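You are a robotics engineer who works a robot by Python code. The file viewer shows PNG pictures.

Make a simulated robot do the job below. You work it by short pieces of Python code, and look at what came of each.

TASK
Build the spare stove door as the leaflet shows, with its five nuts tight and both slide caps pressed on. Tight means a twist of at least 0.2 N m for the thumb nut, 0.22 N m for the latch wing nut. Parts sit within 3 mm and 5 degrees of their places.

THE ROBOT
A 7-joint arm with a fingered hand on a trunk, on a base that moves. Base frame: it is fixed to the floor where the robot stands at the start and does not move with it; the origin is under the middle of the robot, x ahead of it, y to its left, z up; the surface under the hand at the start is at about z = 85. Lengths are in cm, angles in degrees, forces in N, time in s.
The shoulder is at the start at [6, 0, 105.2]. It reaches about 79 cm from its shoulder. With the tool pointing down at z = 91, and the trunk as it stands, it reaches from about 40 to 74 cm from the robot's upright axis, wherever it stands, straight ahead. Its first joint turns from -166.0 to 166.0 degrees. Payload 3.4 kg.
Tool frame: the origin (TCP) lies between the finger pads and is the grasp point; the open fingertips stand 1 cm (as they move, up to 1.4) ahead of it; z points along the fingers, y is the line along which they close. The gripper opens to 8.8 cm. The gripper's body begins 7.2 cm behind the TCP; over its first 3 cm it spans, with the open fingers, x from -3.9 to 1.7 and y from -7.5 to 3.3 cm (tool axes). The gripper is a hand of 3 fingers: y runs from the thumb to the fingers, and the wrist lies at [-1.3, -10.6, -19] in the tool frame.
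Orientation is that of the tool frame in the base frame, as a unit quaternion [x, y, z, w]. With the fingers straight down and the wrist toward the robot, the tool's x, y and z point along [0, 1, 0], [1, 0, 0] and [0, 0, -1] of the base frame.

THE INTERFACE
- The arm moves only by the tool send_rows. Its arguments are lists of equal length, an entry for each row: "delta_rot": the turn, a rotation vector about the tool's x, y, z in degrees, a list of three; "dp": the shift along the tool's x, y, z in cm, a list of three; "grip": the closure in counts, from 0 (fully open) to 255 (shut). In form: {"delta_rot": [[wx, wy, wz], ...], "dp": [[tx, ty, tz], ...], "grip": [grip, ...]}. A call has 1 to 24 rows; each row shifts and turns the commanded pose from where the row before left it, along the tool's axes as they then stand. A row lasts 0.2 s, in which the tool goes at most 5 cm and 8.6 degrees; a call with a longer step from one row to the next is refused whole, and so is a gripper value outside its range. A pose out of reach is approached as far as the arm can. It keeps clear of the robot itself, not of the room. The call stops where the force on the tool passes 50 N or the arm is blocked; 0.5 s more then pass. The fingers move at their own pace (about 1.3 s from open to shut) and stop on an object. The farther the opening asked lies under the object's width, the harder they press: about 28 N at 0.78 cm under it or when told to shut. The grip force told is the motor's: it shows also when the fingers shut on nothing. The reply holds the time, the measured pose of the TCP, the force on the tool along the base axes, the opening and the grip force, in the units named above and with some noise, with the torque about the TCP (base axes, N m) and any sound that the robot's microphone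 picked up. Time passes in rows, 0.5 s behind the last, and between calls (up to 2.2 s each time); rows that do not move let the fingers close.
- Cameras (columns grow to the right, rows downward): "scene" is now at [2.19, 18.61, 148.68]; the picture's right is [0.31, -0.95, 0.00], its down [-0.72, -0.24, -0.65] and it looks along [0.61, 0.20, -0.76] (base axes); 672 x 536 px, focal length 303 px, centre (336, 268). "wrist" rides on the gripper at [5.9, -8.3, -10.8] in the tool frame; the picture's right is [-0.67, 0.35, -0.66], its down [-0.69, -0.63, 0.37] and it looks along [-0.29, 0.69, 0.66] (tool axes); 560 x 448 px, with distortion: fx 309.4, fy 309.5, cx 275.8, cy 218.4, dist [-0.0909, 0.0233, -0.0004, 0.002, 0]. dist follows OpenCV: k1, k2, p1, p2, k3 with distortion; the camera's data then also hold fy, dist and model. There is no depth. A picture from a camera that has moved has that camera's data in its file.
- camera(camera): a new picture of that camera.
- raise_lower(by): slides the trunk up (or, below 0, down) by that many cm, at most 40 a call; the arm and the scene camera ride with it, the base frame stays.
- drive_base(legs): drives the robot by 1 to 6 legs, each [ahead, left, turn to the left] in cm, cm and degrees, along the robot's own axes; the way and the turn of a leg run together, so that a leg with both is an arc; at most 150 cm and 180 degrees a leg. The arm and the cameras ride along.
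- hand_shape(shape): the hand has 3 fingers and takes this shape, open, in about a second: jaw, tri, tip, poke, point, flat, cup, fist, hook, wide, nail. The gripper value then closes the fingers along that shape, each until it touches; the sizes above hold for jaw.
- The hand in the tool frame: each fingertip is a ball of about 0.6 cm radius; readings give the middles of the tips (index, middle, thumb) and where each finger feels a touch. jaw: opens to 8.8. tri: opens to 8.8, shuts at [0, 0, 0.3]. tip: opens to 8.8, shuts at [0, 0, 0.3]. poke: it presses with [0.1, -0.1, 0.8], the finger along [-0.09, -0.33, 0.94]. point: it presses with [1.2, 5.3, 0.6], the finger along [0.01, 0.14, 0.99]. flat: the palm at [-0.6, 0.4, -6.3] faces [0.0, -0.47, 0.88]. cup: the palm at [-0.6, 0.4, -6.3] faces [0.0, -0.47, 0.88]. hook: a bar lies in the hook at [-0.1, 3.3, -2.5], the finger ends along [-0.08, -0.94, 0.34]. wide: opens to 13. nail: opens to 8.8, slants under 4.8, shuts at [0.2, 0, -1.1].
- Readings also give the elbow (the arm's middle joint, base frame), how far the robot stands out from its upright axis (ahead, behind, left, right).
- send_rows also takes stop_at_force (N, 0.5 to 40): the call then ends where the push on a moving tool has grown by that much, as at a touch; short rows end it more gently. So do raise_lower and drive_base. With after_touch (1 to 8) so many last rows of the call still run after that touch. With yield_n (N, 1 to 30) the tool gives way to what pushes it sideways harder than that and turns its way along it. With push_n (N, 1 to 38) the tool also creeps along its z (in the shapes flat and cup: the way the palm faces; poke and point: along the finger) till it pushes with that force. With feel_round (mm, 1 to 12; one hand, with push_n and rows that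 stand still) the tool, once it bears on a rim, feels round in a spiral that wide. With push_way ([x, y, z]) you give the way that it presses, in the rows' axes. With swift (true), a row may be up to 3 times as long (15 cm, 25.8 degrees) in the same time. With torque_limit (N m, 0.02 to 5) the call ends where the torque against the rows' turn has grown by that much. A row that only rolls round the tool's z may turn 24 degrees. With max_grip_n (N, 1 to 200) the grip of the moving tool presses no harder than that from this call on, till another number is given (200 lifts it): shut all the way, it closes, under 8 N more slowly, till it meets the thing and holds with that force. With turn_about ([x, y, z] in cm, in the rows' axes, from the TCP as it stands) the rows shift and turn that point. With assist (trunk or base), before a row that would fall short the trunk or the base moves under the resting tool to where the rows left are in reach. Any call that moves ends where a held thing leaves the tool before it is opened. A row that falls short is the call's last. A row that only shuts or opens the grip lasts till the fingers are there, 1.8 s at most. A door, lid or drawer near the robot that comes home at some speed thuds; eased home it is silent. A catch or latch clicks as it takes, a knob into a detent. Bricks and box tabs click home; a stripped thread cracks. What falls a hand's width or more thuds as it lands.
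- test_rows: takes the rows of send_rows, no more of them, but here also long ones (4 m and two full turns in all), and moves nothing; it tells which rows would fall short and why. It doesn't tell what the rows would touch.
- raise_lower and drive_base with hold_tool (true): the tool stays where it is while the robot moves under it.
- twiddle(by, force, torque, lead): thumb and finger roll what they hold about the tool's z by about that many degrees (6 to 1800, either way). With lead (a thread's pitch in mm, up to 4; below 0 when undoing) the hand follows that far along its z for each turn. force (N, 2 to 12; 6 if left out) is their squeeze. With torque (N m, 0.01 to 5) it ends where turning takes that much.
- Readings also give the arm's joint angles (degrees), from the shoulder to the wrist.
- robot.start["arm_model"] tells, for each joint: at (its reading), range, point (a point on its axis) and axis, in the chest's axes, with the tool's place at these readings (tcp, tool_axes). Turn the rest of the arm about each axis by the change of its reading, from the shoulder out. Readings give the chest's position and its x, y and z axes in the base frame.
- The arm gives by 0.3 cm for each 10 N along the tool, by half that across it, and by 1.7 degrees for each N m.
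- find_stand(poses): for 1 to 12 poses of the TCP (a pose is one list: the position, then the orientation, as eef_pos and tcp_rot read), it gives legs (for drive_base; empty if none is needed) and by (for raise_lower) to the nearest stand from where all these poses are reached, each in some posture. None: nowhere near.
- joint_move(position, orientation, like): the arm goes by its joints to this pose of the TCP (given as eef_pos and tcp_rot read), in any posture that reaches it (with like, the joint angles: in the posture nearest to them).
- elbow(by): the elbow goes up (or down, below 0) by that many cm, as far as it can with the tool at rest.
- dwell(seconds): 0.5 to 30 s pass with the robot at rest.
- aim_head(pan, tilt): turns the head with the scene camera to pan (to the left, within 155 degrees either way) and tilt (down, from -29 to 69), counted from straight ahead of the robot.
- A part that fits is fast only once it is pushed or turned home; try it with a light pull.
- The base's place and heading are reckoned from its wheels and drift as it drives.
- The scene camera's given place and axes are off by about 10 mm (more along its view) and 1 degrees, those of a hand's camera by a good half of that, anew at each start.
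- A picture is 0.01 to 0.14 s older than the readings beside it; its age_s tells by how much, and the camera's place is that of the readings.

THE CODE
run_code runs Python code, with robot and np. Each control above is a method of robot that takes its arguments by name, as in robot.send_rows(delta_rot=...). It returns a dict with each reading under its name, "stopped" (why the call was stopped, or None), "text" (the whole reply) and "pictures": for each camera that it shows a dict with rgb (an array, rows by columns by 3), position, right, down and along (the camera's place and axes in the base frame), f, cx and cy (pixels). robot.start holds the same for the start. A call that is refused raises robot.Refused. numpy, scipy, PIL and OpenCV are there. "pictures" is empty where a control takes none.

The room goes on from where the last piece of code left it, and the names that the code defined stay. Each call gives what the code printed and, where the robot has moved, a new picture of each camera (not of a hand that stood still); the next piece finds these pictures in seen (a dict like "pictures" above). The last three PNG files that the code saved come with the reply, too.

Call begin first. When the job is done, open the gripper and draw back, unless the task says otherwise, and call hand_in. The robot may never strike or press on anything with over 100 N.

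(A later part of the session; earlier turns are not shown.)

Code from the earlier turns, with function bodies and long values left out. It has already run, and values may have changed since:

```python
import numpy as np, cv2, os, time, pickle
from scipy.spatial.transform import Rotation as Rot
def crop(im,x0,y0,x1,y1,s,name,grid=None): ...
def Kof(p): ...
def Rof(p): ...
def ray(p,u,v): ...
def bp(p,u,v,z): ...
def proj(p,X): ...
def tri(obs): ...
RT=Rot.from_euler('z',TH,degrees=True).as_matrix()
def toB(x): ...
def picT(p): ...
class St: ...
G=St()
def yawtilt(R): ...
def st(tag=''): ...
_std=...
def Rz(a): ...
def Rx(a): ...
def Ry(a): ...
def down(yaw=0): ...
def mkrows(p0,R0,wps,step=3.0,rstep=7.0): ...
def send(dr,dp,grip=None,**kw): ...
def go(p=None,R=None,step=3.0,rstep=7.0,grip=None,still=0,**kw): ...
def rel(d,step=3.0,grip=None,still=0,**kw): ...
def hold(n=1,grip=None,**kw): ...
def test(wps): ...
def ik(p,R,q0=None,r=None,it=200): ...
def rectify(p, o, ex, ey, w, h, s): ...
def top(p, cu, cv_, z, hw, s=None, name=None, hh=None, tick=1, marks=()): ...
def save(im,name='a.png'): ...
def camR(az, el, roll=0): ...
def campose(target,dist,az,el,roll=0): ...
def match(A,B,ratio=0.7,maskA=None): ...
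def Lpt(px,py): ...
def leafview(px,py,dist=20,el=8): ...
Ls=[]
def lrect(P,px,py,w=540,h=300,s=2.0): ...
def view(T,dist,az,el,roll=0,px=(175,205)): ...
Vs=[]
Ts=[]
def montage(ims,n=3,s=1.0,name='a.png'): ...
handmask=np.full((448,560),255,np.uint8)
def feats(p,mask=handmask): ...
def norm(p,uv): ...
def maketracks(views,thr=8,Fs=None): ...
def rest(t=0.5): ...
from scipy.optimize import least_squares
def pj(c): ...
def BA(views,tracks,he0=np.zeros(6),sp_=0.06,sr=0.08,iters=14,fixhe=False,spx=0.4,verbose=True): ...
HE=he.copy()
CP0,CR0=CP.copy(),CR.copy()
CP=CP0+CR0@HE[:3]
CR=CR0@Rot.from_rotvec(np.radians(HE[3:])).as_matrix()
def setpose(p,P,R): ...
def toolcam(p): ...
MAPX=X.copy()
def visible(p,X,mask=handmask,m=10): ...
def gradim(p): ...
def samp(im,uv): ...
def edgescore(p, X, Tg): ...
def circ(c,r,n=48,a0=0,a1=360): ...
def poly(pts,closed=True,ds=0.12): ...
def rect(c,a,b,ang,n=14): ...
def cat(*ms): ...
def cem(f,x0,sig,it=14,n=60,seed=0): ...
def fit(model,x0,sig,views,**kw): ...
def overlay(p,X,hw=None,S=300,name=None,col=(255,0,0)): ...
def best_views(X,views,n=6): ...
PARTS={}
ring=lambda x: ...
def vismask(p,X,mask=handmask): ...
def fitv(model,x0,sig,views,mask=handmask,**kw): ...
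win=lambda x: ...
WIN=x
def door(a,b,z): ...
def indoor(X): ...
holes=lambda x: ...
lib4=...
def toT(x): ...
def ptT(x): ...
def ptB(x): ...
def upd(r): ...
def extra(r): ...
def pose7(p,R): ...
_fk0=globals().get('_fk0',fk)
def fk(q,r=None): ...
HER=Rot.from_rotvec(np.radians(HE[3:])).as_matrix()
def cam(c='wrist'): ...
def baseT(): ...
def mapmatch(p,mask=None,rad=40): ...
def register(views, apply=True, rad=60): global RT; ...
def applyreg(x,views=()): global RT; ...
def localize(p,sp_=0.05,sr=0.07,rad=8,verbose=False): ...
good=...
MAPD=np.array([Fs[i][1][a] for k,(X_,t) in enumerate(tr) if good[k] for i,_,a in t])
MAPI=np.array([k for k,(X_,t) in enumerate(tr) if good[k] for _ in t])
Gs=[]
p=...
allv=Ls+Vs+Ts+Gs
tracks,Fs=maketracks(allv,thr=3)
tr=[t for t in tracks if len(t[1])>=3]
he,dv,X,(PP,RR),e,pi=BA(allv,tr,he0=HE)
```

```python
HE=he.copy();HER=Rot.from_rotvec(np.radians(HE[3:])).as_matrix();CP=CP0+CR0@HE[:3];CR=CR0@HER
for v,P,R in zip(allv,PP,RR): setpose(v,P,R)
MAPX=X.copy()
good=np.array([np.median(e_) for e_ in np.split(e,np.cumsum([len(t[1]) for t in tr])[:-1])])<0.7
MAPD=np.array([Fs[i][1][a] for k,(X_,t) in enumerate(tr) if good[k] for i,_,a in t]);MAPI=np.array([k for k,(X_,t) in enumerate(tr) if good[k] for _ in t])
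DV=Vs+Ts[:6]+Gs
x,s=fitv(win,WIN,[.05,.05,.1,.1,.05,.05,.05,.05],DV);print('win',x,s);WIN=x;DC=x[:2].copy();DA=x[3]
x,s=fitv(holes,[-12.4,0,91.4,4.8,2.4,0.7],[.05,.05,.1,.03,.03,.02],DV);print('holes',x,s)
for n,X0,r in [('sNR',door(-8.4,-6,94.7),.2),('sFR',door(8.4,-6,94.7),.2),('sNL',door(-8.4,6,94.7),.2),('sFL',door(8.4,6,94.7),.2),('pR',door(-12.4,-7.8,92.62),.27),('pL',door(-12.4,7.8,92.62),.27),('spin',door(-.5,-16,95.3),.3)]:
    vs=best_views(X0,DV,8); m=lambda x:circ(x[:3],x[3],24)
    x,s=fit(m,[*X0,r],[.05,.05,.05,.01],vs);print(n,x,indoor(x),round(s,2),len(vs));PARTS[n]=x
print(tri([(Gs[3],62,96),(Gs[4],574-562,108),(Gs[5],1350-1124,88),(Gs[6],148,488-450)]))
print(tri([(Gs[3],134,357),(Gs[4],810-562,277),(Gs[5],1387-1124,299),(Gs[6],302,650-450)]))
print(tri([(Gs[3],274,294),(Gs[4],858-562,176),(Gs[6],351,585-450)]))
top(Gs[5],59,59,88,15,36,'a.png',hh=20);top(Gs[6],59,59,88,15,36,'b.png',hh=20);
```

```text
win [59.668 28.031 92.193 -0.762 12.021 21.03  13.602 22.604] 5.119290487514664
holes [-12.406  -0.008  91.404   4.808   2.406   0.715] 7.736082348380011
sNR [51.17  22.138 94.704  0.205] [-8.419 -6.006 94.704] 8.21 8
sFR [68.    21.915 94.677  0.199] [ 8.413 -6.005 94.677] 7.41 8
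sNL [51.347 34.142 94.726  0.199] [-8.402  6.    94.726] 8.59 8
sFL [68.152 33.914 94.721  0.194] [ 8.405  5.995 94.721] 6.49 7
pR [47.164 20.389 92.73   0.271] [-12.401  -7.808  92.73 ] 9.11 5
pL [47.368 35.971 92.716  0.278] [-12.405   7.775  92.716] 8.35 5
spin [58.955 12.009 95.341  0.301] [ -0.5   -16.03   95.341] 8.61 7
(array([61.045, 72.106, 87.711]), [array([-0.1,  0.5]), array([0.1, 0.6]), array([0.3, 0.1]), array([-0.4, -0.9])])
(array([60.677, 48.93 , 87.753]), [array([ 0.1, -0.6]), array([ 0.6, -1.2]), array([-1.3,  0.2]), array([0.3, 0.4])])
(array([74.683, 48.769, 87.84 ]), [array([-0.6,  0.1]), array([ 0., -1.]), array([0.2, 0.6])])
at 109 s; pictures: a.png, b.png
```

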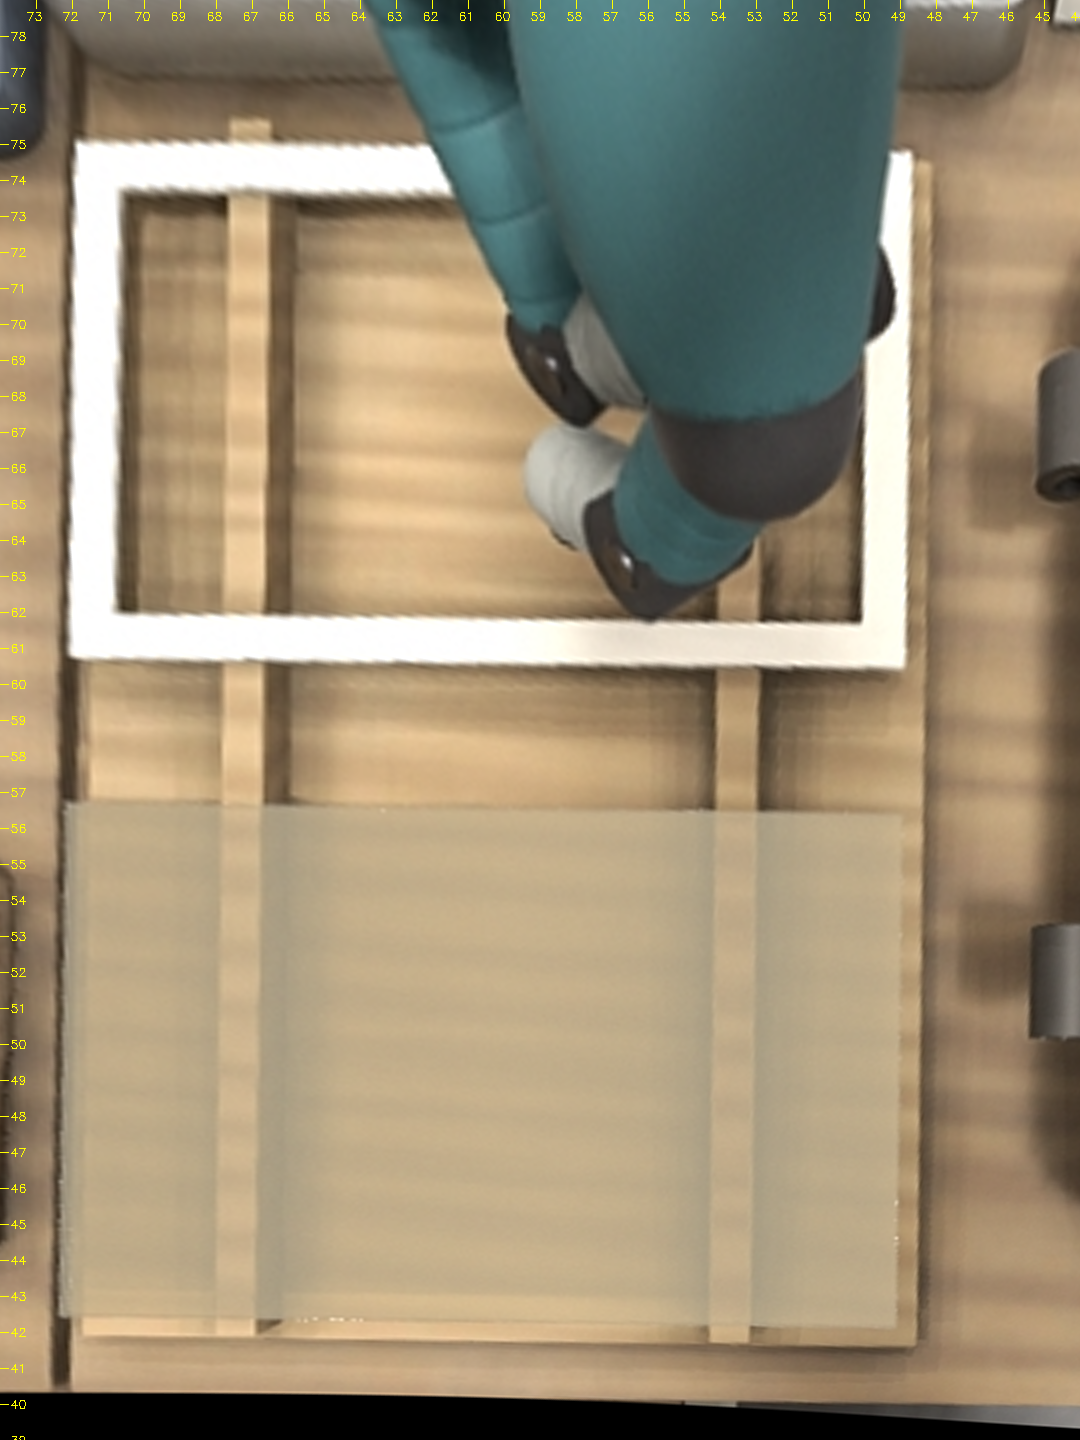

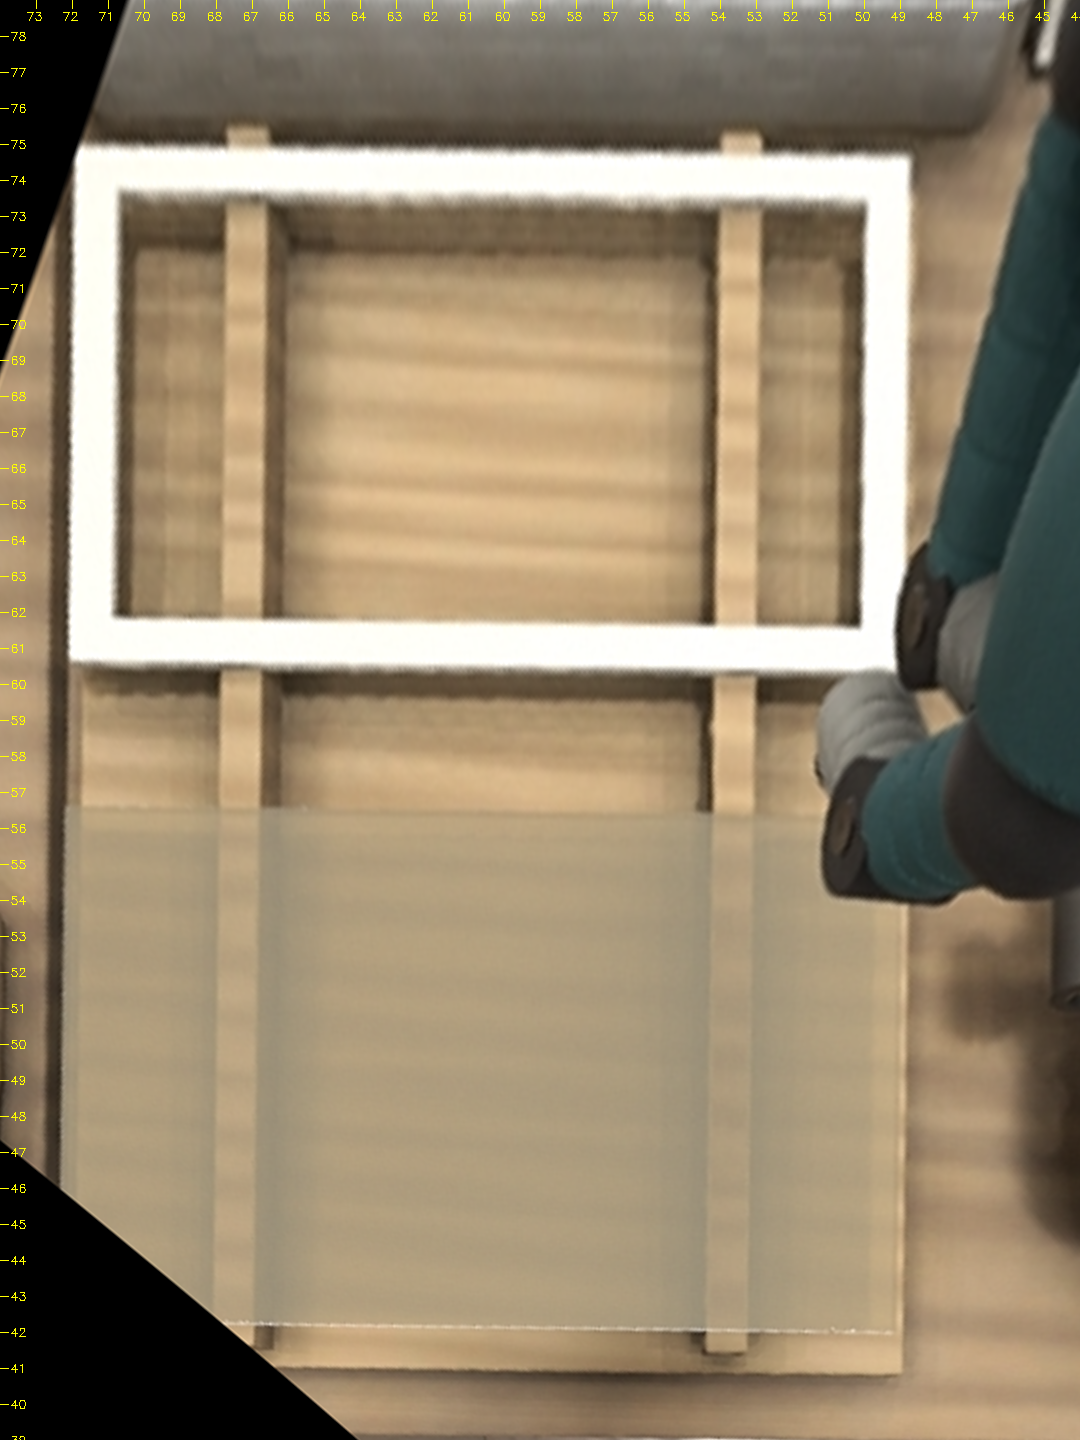

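```python
GV=Gs[2:]
x,s=fitv(win,[67.7,60.45,87.8,-0.8,11.7,20.7,14.1,23.1],[.1,.1,.1,.2,.1,.1,.1,.1],GV);print('gasket',x,s);GASK=x
r1=lambda x: rect(x[:3],x[4],x[5],x[3],30)
x,s=fitv(r1,[49.35,60.65,87.8,-0.8,14.2,23.2],[.1,.1,.1,.2,.1,.1],GV);print('glass',x,s);GLASS=x
ims=[overlay(p,np.vstack([r1(GLASS)[0],win(GASK)[0]]),S=600,hw=220) for p in (Gs[5],Gs[6],Gs[7])]
for c in[(58.6,53.5),(58.8,67.3)]:
    x,s=fitv(r1,[*c,87.4,-0.8,34,1.15],[.1,.08,.15,.2,.2,.03],GV);print('rail',x,s)
x,s=fitv(r1,[58.4,60.3,86,-0.8,35,24],[.3,.2,.15,.2,.5,.3],GV);print('board',x,s)
stops=lambda x: cat(*[rect(door(a*x[0],b*x[1],x[2]),x[3],x[4],DA,8) for a in(-1,1) for b in(-1,1)])
x,s=fitv(stops,[6.2,12,92.9,2,.5],[.1,.1,.2,.1,.03],DV);print('stops',x,s);STOPS=x
boss=lambda x: cat(*[rect(door(a*x[0],b*6+c*x[1],x[2]),x[3],x[4],DA,8) for a in(-1,1) for b in(-1,1) for c in(-1,1)])
x,s=fitv(boss,[8.4,1.25,93.1,2.2,.3],[.1,.05,.2,.1,.03],DV);print('boss ribs',x,s);BOSS=x
ims+=[overlay(p,np.vstack([stops(STOPS)[0],boss(BOSS)[0]]),S=600,hw=170) for p in (Gs[0],Vs[2],Gs[9])]
montage(ims,3)
```

```text
gasket [67.911 60.442 87.745 -0.71  11.952 20.952 14.46  23.418] 9.484385909494577
glass [49.41  60.706 87.716 -0.865 14.483 23.505] 4.022830085777047
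rail [58.754 53.561 87.463 -0.714 34.44   1.153] 6.043982228678937
rail [58.557 67.477 87.585 -0.685 33.674  1.16 ] 6.099711029482478
board [58.784 60.137 85.859 -0.766 35.302 24.086] 5.751217219562474
stops [ 6.147 12.071 92.809  2.046  0.525] 4.488039340614554
boss ribs [ 8.392  1.263 93.194  2.242  0.319] 4.06191649034039
at 109 s; pictures: a.png
```

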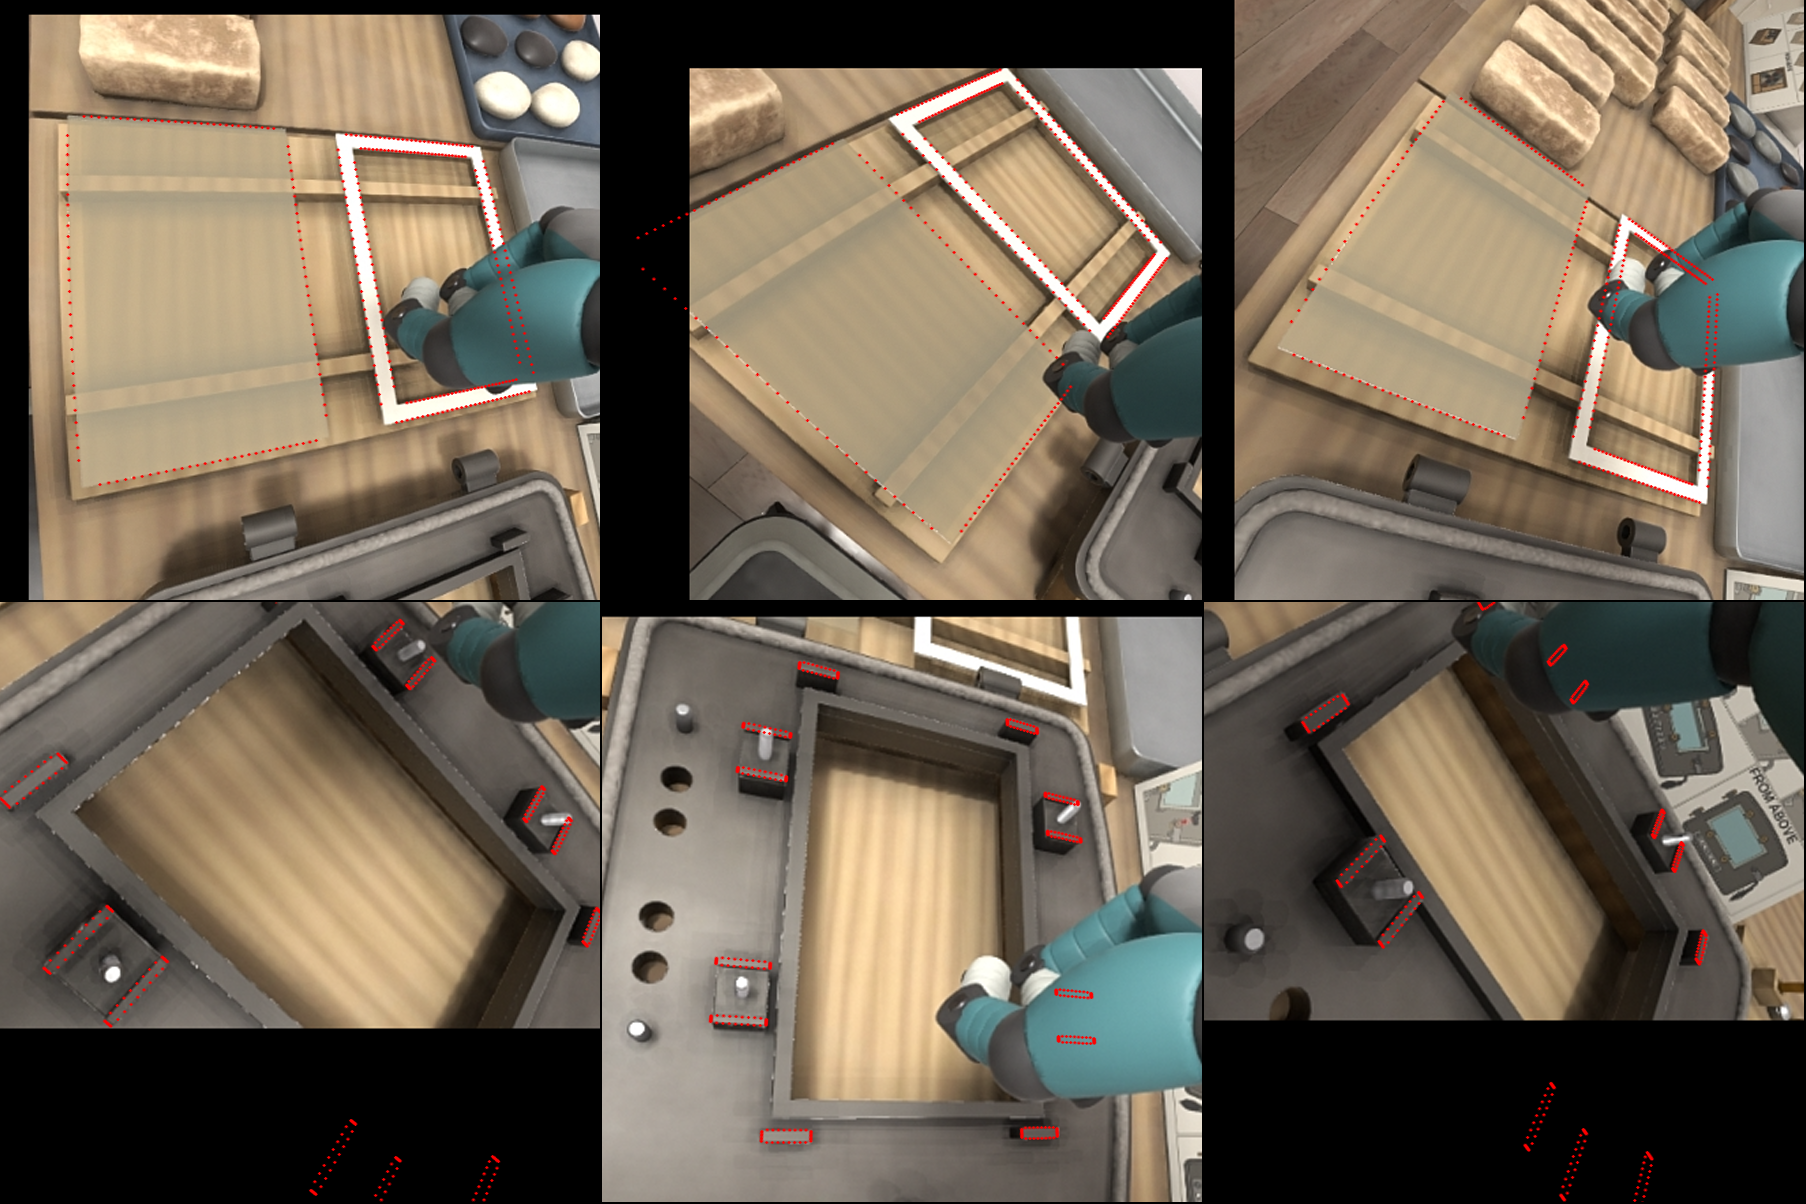

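```python
go([54,40,112],down(10)); 
upd(robot.aim_head(pan=-25,tilt=22)); S=cam('scene'); print(S['position'],S['along'])
T=S['position']+36*S['along']; x=-S['along']
z=np.array([0,0,-1.]);z-=x*(x@z);z/=np.linalg.norm(z);R=np.stack([x,np.cross(z,x),z],1)
p=T+4*z;print(p,R,ik(p,R),test([(p,R)]))
```

```text
[ 14.695  53.3   153.46 ] [ 0.838 -0.397 -0.374]
[ 43.502  39.634 136.273] [[-0.838  0.429 -0.338]
 [ 0.397  0.903  0.16 ]
 [ 0.374  0.    -0.927]] (array([ 44.466,  30.189,  68.484,  15.437,  18.695, 115.   , -24.513]), np.float64(10.202540398225755)) would fall short: row 1 (row 1: joint 6 at its end (1 is at the shoulder); short by 4.5 cm and 10.0 degrees; no clear posture reaches the last pose from here; it does with the base 14.1 cm ahead and -14.1 to the left; it does with the tool turned by [28.0, -2.0, -11.0] degrees about the base axes; with assist the robot looks for a place from which the rows are in reach)
fingertips at the last pose, as now bent (base frame): [[27.0, 52.4, 140.9], [28.1, 52.2, 140.3], [24.8, 54.4, 138.2]]
at 111 s; pictures: scene, wrist
```

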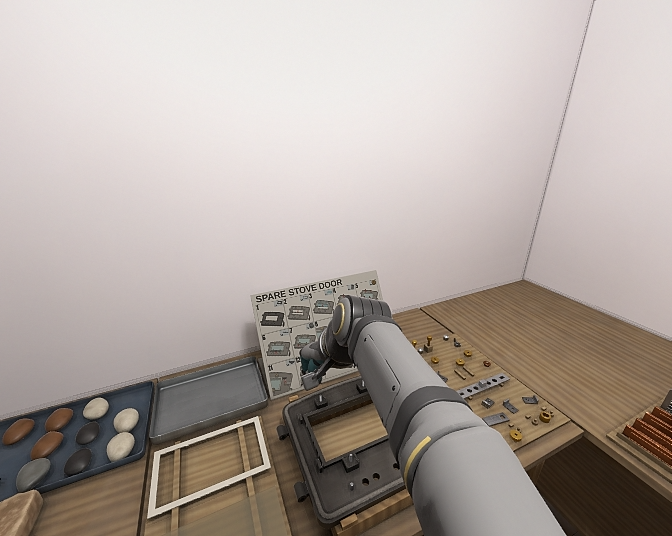

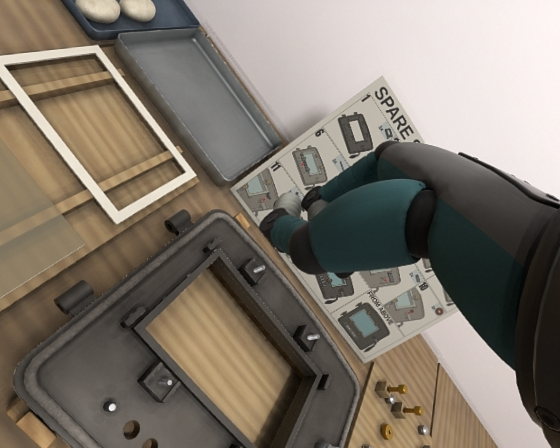

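```python
res=[]
for az in(-45,-30,-15,0):
  for el in(10,25,40):
    d=Rz(az)@Ry(el)@[1,0,0]; T=S['position']+32*d; x=-d
    for a in range(0,181,30):
        z=np.array([0,0,-1.]);z-=x*(x@z);z/=np.linalg.norm(z);R=np.stack([x,np.cross(z,x),z],1)@Rx(-a)
        p=T+4*R[:,2]; q,e=ik(p,R,it=80)
        if e<0.1:
            pts=fk(q)[2]; dmin=min(np.linalg.norm(pts[i]-S['position']) for i in range(3,7))
            print(az,el,a,p.round(0),q.round(0),round(dmin))
```

```text
-45 10 60 [ 39.  34. 146.] [ -6. -25. -49.  80.  77.  90. -54.] 27
-45 10 90 [ 40.  34. 148.] [-14. -45. -42. 108.  93.  60. -77.] 33
-45 10 120 [ 40.  33. 150.] [ -28.  -54.  -39.  124.  135.   57. -123.] 35
-45 10 150 [ 39.  32. 151.] [ -45.  -47.  -40.  125.  164.   87. -149.] 35
-45 10 180 [ 37.  31. 152.] [ -81.  -44.  -52.  110.  164.  115. -168.] 35
-45 25 30 [ 36.  35. 137.] [  6. -18. -43.  78.  64. 115. -46.] 25
-45 25 60 [ 37.  36. 138.] [  3. -39. -40. 106.  70.  84. -50.] 30
-45 25 90 [ 38.  36. 140.] [ -3. -60. -37. 130.  91.  52. -71.] 35
-45 25 120 [ 38.  35. 142.] [  -8.  -64.  -29.  147.  148.   53. -120.] 35
-45 25 180 [ 36.  32. 144.] [-104.  -75.  -49.  131.  -44. -115.  -29.] 35
-45 40 30 [ 32.  39. 130.] [ 11. -34. -36. 106.  56. 109. -41.] 27
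-45 40 60 [ 34.  39. 131.] [ 13. -54. -36. 127.  65.  81. -41.] 33
-45 40 180 [ 34.  34. 136.] [  -3.  -37.   17.  146.   67. -115.   42.] 27
-30 10 60 [ 43.  41. 146.] [ -6. -15. -42.  78.  89.  95. -56.] 25
-30 10 90 [ 44.  41. 148.] [-17. -33. -38. 106. 105.  70. -79.] 29
-30 10 120 [ 44.  40. 150.] [ -29.  -38.  -36.  121.  143.   69. -114.] 31
-30 10 150 [ 44.  39. 151.] [ -66.  -41.  -46.  121.  164.   90. -148.] 34
-30 25 60 [ 41.  42. 138.] [ -1. -30. -34. 105.  80.  89. -55.] 27
-30 25 90 [ 42.  42. 140.] [ -9. -48. -33. 129. 102.  62. -75.] 32
-30 25 120 [ 42.  41. 142.] [ -15.  -51.  -24.  144.  152.   63. -113.] 33
-30 40 30 [ 35.  44. 130.] [  7. -26. -28. 104.  63. 112. -45.] 26
-30 40 60 [ 37.  45. 131.] [  5. -45. -31. 127.  74.  85. -47.] 30
-30 40 180 [ 38.  40. 136.] [ -12.  -30.   20.  141.   68. -115.   46.] 26
-15 10 60 [ 46.  49. 146.] [ -5.  -7. -31.  74.  97.  98. -57.] 25
-15 10 90 [ 46.  49. 148.] [-18. -21. -31. 102. 115.  78. -78.] 26
-15 10 120 [ 46.  48. 150.] [ -29.  -25.  -27.  117.  150.   77. -106.] 27
-15 10 150 [ 46.  47. 151.] [ -88.  -36.  -53.  115.  164.   91. -146.] 33
-15 25 60 [ 43.  49. 138.] [ -4. -21. -26. 102.  88.  93. -57.] 26
-15 25 90 [ 44.  50. 140.] [-14. -36. -27. 126. 111.  71. -76.] 29
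-15 25 120 [ 44.  49. 142.] [ -20.  -39.  -18.  140.  156.   71. -107.] 30
-15 40 30 [ 37.  49. 130.] [  3. -19. -19. 101.  68. 114. -48.] 25
-15 40 60 [ 38.  51. 131.] [ -1. -35. -24. 124.  82.  90. -51.] 28
-15 40 90 [ 39.  51. 133.] [ -6. -54. -23. 146. 106.  62. -65.] 33
-15 40 180 [ 41.  46. 136.] [ -24.  -23.   21.  136.   67. -115.   48.] 25
0 10 60 [ 46.  57. 146.] [ -7.   0. -19.  68. 101.  98. -56.] 25
0 10 90 [ 46.  57. 148.] [-19. -13. -21.  97. 122.  83. -77.] 25
0 10 120 [ 47.  57. 150.] [ -29.  -16.  -17.  111.  155.   82. -100.] 25
0 25 60 [ 43.  57. 138.] [ -8. -14. -17.  97.  93.  96. -58.] 25
0 25 90 [ 44.  57. 140.] [-17. -26. -19. 121. 117.  78. -75.] 27
0 25 120 [ 45.  57. 142.] [ -24.  -30.  -10.  135.  159.   76. -101.] 27
0 40 30 [ 37.  55. 130.] [ -1. -12.  -9.  96.  72. 115. -49.] 24
0 40 60 [ 38.  57. 131.] [ -6. -27. -16. 120.  88.  94. -54.] 26
0 40 90 [ 39.  57. 133.] [-13. -43. -16. 143. 113.  71. -67.] 30
0 40 180 [ 42.  53. 136.] [ 46. -84.  60. 131. 118. -45.  49.] 35
at 111 s; pictures: none, as the robot has not moved
```

```python
d=Rz(-20)@Ry(24)@[1,0,0]; T=S['position']+32*d; x=-d
z=np.array([0,0,-1.]);z-=x*(x@z);z/=np.linalg.norm(z);R=np.stack([x,np.cross(z,x),z],1)@Rx(-60)
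p=T+4*R[:,2]; print(test([(p,R)]))
go(p,R,step=4); st()
HS={}
def side(S,s=28):
    # tool y-z plane: z to the right, y downward
    im=rectify(S,S['tp']+S['tR']@[0,-12,-16],S['tR'][:,2],S['tR'][:,1],20,22,s).copy()
    for k in range(-16,4,2): cv2.line(im,(int((k+16)*s),0),(int((k+16)*s),10),(255,0,0),1);cv2.putText(im,str(k),(int((k+16)*s)-8,22),0,0.4,(255,0,0),1)
    for k in range(-12,10,2): cv2.line(im,(0,int((k+12)*s)),(10,int((k+12)*s)),(255,0,0),1);cv2.putText(im,str(k),(12,int((k+12)*s)+4),0,0.4,(255,0,0),1)
    for t in S['tips']: cv2.circle(im,(int((t[2]+16)*s),int((t[1]+12)*s)),int(.6*s),(255,0,0),1)
    return im
if not G.r['stopped']:
  for sh,gs in [('jaw',[0,128,200,255]),('tip',[200,255]),('nail',[128,200,255]),('hook',[0,128]),('wide',[0,255])]:
    upd(robot.hand_shape(shape=sh)); G.grip=0
    for g in gs:
        hold(1,grip=g,max_grip_n=10); S_=cam('scene'); W_=cam(); HS[sh,g]=(S_,W_); print(sh,g,G.gap,G.tips.tolist())
  ims=[cv2.putText(side(v[0],24),str(k),(200,60),0,0.7,(255,0,0),2) for k,v in HS.items()]
  montage(ims[:8],4,1,'a.png');montage(ims[8:],4,1,'b.png')
```

```text
every row is in reach
fingertips at the last pose, as now bent (base frame): [[22.6, 54.8, 140.6], [23.7, 54.8, 139.9], [21.5, 58.6, 141.1]]
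 p [ 42.69  46.7  138.53] yaw 35.1 tilt 63.0 F [-0.1  0.  -0.5] T [-0.02 -0.    0.  ] gap 8.03 gf 0.1 stop: None 
jaw 0 8.22 [[0.49, 4.9, 0.27], [-0.85, 4.99, 0.46], [-0.08, -5.02, 0.13]]
jaw 128 4.41 [[0.51, 2.82, 0.24], [-0.93, 2.77, 0.31], [0.01, -2.85, 0.32]]
jaw 200 1.93 [[0.46, 1.43, 0.3], [-0.9, 1.47, 0.32], [0.02, -1.64, 0.3]]
jaw 255 0.02 [[0.49, 0.51, 0.37], [-0.95, 0.15, 0.29], [-0.02, -0.33, 0.27]]
tip 200 1.65 [[-0.05, 1.47, 0.41], [-0.68, -0.29, -4.11], [0.0, -1.66, 0.23]]
tip 255 0.0 [[0.29, 0.21, 0.28], [-0.7, -0.3, -4.24], [0.0, -0.56, 0.37]]
nail 128 4.38 [[0.0, 2.69, -1.09], [-0.71, -0.32, -3.9], [0.06, -2.87, -1.11]]
nail 200 1.86 [[0.18, 1.48, -0.94], [-0.71, -0.32, -3.9], [0.12, -1.63, -1.27]]
nail 255 0.02 [[0.26, 0.48, -0.99], [-0.71, -0.32, -3.9], [0.18, -0.54, -1.08]]
hook 0 4.02 [[0.68, 2.86, -1.44], [-0.97, 3.14, -0.76], [4.11, 4.09, -3.51]]
hook 128 2.0 [[0.59, 1.02, -2.79], [-0.9, 1.12, -2.36], [3.98, 4.16, -3.48]]
wide 0 12.94 [[0.42, 7.14, -1.17], [-0.85, 7.14, -1.16], [0.01, -7.09, -1.44]]
wide 255 0.02 [[0.43, 0.18, 0.43], [-0.89, 0.32, 0.23], [-0.04, -0.68, 0.3]]
at 141 s; pictures: scene, wrist, a.png, b.png
```

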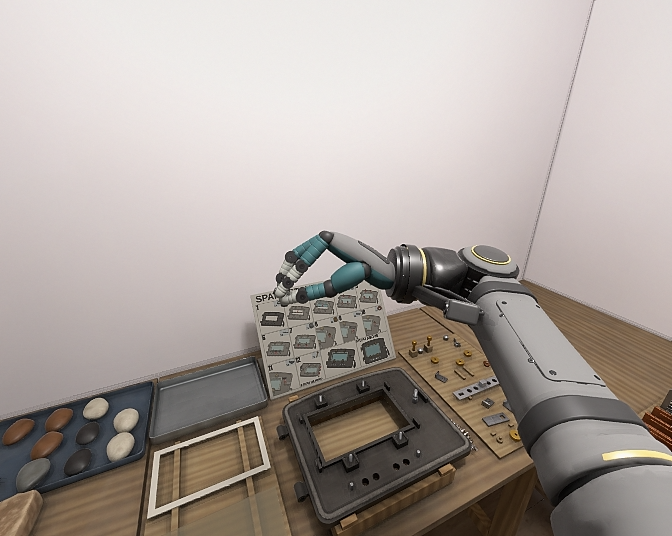

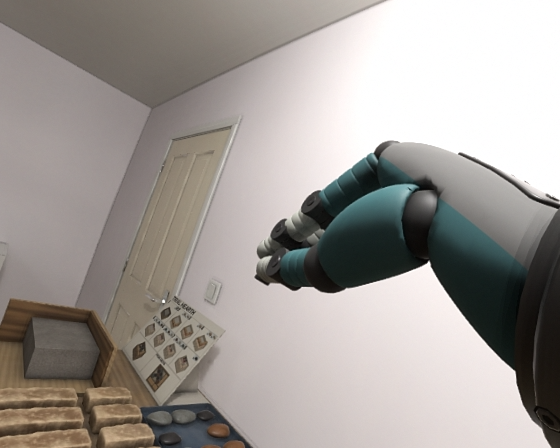

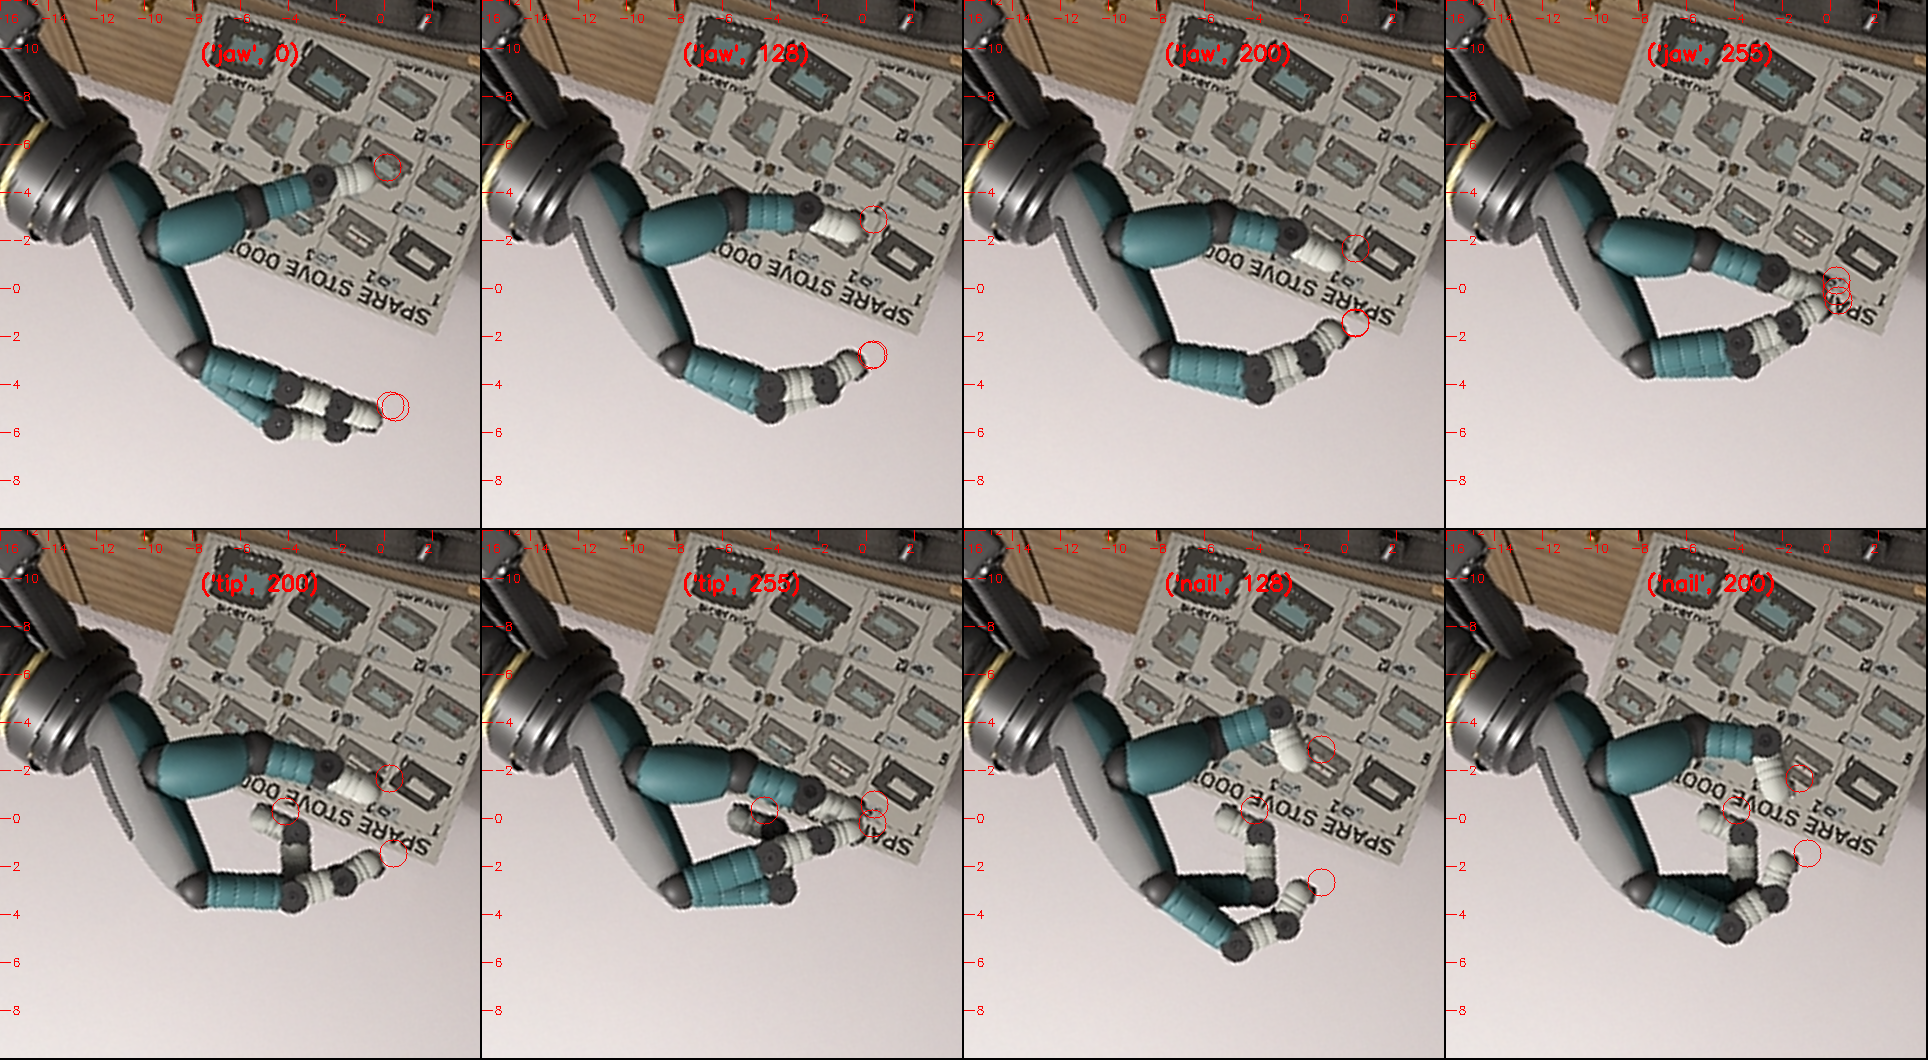

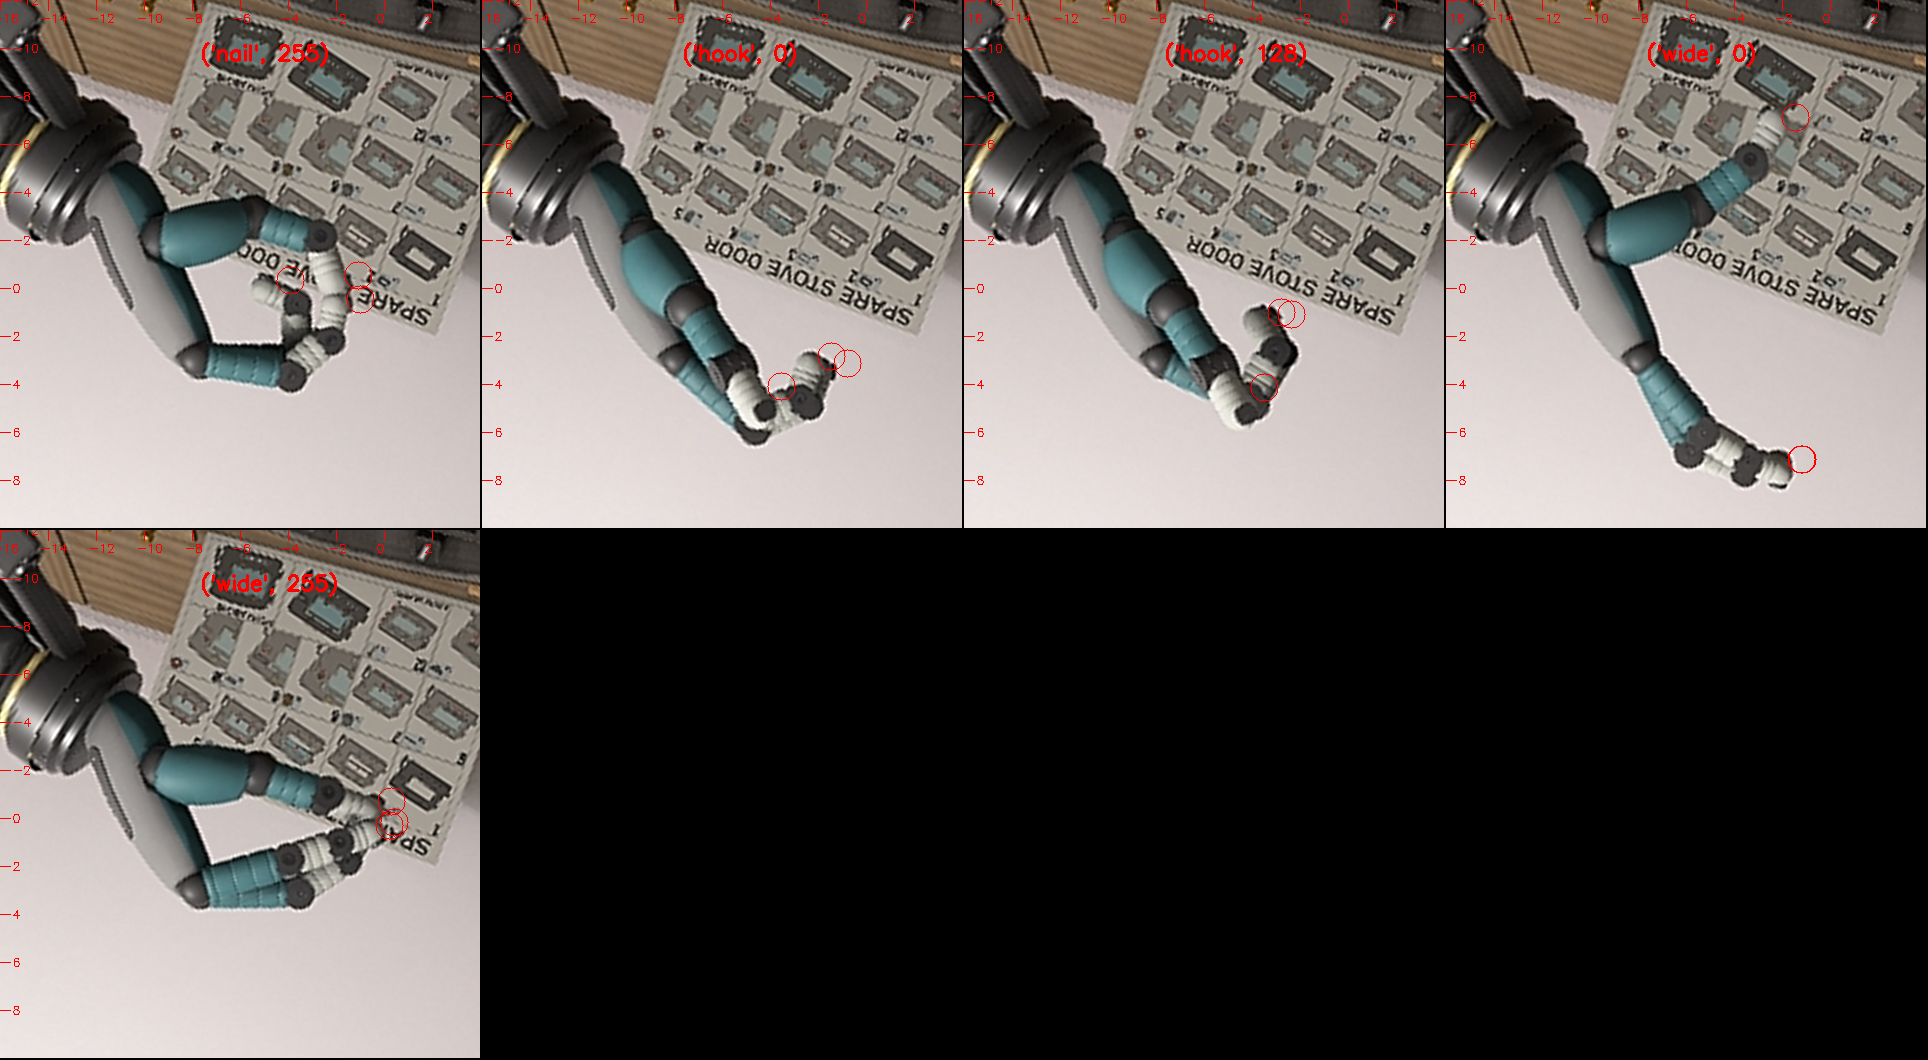

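```python
upd(robot.hand_shape(shape='jaw')); G.grip=0
go([54,36,112],down(0),step=4,grip=170); st()
upd(robot.aim_head(pan=-12,tilt=52))
go([58,27,102],down(0)); rest(); st()
def handmask_of(p):
    hsv=cv2.cvtColor(p['rgb'],cv2.COLOR_RGB2HSV); m=np.full((448,560),255,np.uint8)
    tc=toolcam(p); t=p['tips']
    def cap(a,b,r):
        for s in np.linspace(0,1,14):
            X=np.array(a)*(1-s)+np.array(b)*s; uv=proj(tc,X); d=((X-CP)@CR[:,2])
            cv2.circle(m,(int(uv[0]),int(uv[1])),int(r/d*309),0,-1)
    for k in(0,1):
        mid=np.array([t[k][0],max(t[k][1]+1.8,2.8),-2.8]); cap(t[k],mid,1.1);cap(mid,[t[k][0],2.8,-6.8],1.2)
    mid=np.array([0,t[2][1]-0.7,-1.8]);cap(t[2],mid,1.0);cap(mid,[0.5,(t[2][1]-2)/2-0.8,-5],1.35);cap([0.5,(t[2][1]-2)/2-0.8,-5],[0.5,-2.2,-8],1.5)
    cv2.fillPoly(m,[np.array([(378,132),(430,140),(560,185),(560,448),(510,448),(505,365),(425,272),(380,230)])],0)
    return m
def look(verbose=False,loc=True):
    p=cam(); p['mask']=handmask_of(p)
    if loc: p['dx']=localize(p,verbose=verbose)
    return p
def raw(d,n=None,**kw):
    d=np.array(d,float);n=n or int(max(1,np.ceil(np.linalg.norm(d)/2)));return send([[0,0,0]]*n,[(G.R.T@d/n).tolist()]*n,**kw)
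p0=look(True); acc=np.zeros(3)
for d in [(0,0,-2),(0.1,0,0),(0,0.1,0),(-0.2,0,0),(0,-0.2,0),(0,0,-0.1),(3,0,0),(0,3,0),(-3,-3,2)]:
    raw(d); rest(); acc+=d; p=look()
    print(d,'vision',p['tp']-p0['tp']-acc,'reading',G.p-p0['tp']-acc,'rot',np.degrees(Rot.from_matrix(p['tR']@p0['tR'].T).as_rotvec()))
save(np.hstack([p['rgb'],p['rgb']*(p['mask'][...,None]>0)]).astype(np.uint8))
```

```text
p [ 53.73  36.05 111.8 ] yaw -0.0 tilt 0.3 F [ 0.2 -0.2  0.8] T [0.02 0.   0.01] gap 2.92 gf 0.1 stop: None 
 p [ 57.96  27.06 102.01] yaw -0.0 tilt 0.3 F [-0.4  0.5  0.4] T [ 0.02 -0.01  0.01] gap 2.92 gf 0.0 stop: None mean force: [0.1, 0.35, -0.32]
localize n 282 [-0.028  0.001  0.004 -0.048  0.001  0.012] med 0.23
(0, 0, -2) vision [ 0.05  -0.072  0.026] reading [0.141 0.    0.076] rot [-0.044  0.036  0.003]
(0.1, 0, 0) vision [ 0.053 -0.05  -0.026] reading [ 0.072 -0.109 -0.044] rot [-0.015  0.004 -0.015]
(0, 0.1, 0) vision [ 0.101 -0.07   0.087] reading [ 0.104 -0.104  0.016] rot [0.001 0.011 0.031]
(-0.2, 0, 0) vision [ 0.125 -0.083  0.057] reading [ 0.098 -0.107  0.036] rot [ 0.031 -0.024  0.047]
(0, -0.2, 0) vision [ 0.135 -0.036  0.05 ] reading [0.185 0.015 0.006] rot [ 0.011  0.005 -0.011]
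(0, 0, -0.1) vision [ 0.134 -0.032  0.155] reading [0.185 0.015 0.106] rot [ 0.016  0.007 -0.005]
(3, 0, 0) vision [0.232 0.018 0.024] reading [ 0.284  0.076 -0.014] rot [-0.038  0.048 -0.068]
(0, 3, 0) vision [ 0.237 -0.1    0.156] reading [ 0.183 -0.11   0.216] rot [-0.027  0.075 -0.073]
(-3, -3, 2) vision [ 0.206 -0.044  0.089] reading [ 0.25  -0.011 -0.004] rot [-0.058  0.017 -0.043]
at 158 s; pictures: scene, wrist, a.png
```

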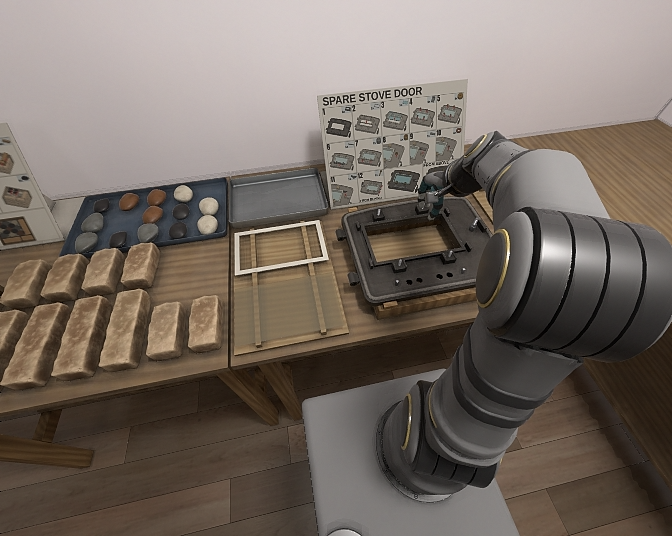

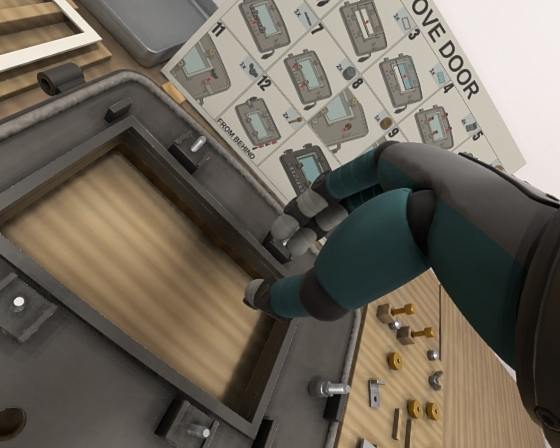

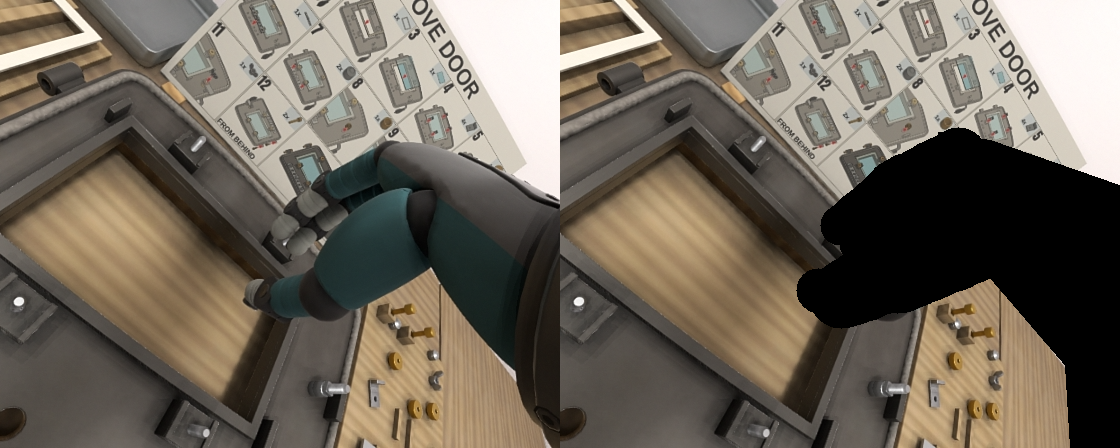

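```python
def fine(p,R=None,tol=0.05,tries=3,loc=True,verbose=False,axes=(1,1,1)):
    # correct the tool pose by pictures; returns the last picture
    p=np.array(p,float);R=G.R if R is None else R
    for k in range(tries+1):
        rest(); P=look(loc=loc); e=(p-P['tp'])*axes; a=np.degrees(Rot.from_matrix(P['tR'].T@R).as_rotvec())
        if verbose: print(' fine',e,a)
        if (np.abs(e).max()<tol and np.abs(a).max()<0.25) or k==tries: break
        dr,dp=mkrows(P['tp'],P['tR'],[(P['tp']+e,R)],1.0,3); send(dr,dp)
        if G.r['stopped']: st();break
    P['err']=e
    return P
def grip_for(gap): return int(round(255*(1-gap/8.8)))
gc=GASK[:3]; Rg=Rz(GASK[3]); gp=gc+Rg@[-6.6,0,0]; gp[2]=87.97; print(gp)
go([58,45,103],down(-0.7)); go([gp[0],gp[1],97],down(-0.7)); go([gp[0],gp[1],90.5],down(-0.7),stop_at_force=6); st()
P=fine([gp[0],gp[1],90.5],down(-0.7),verbose=True); localize(P,verbose=True)
overlay(P,win(GASK)[0],S=900,hw=260,name='a.png');
```

```text
[61.312 60.524 87.97 ]
 p [61.33 60.6  90.4 ] yaw -0.7 tilt 0.0 F [-0.1  0.   0.3] T [-0.01 -0.02  0.02] gap 2.92 gf 0.0 stop: None 
 fine [ 0.045 -0.001  0.026] [ 0.069 -0.068 -0.095]
localize n 10 [-0.012 -0.006  0.     0.007 -0.008  0.001] med 0.39
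at 165 s; pictures: scene, wrist, a.png
```

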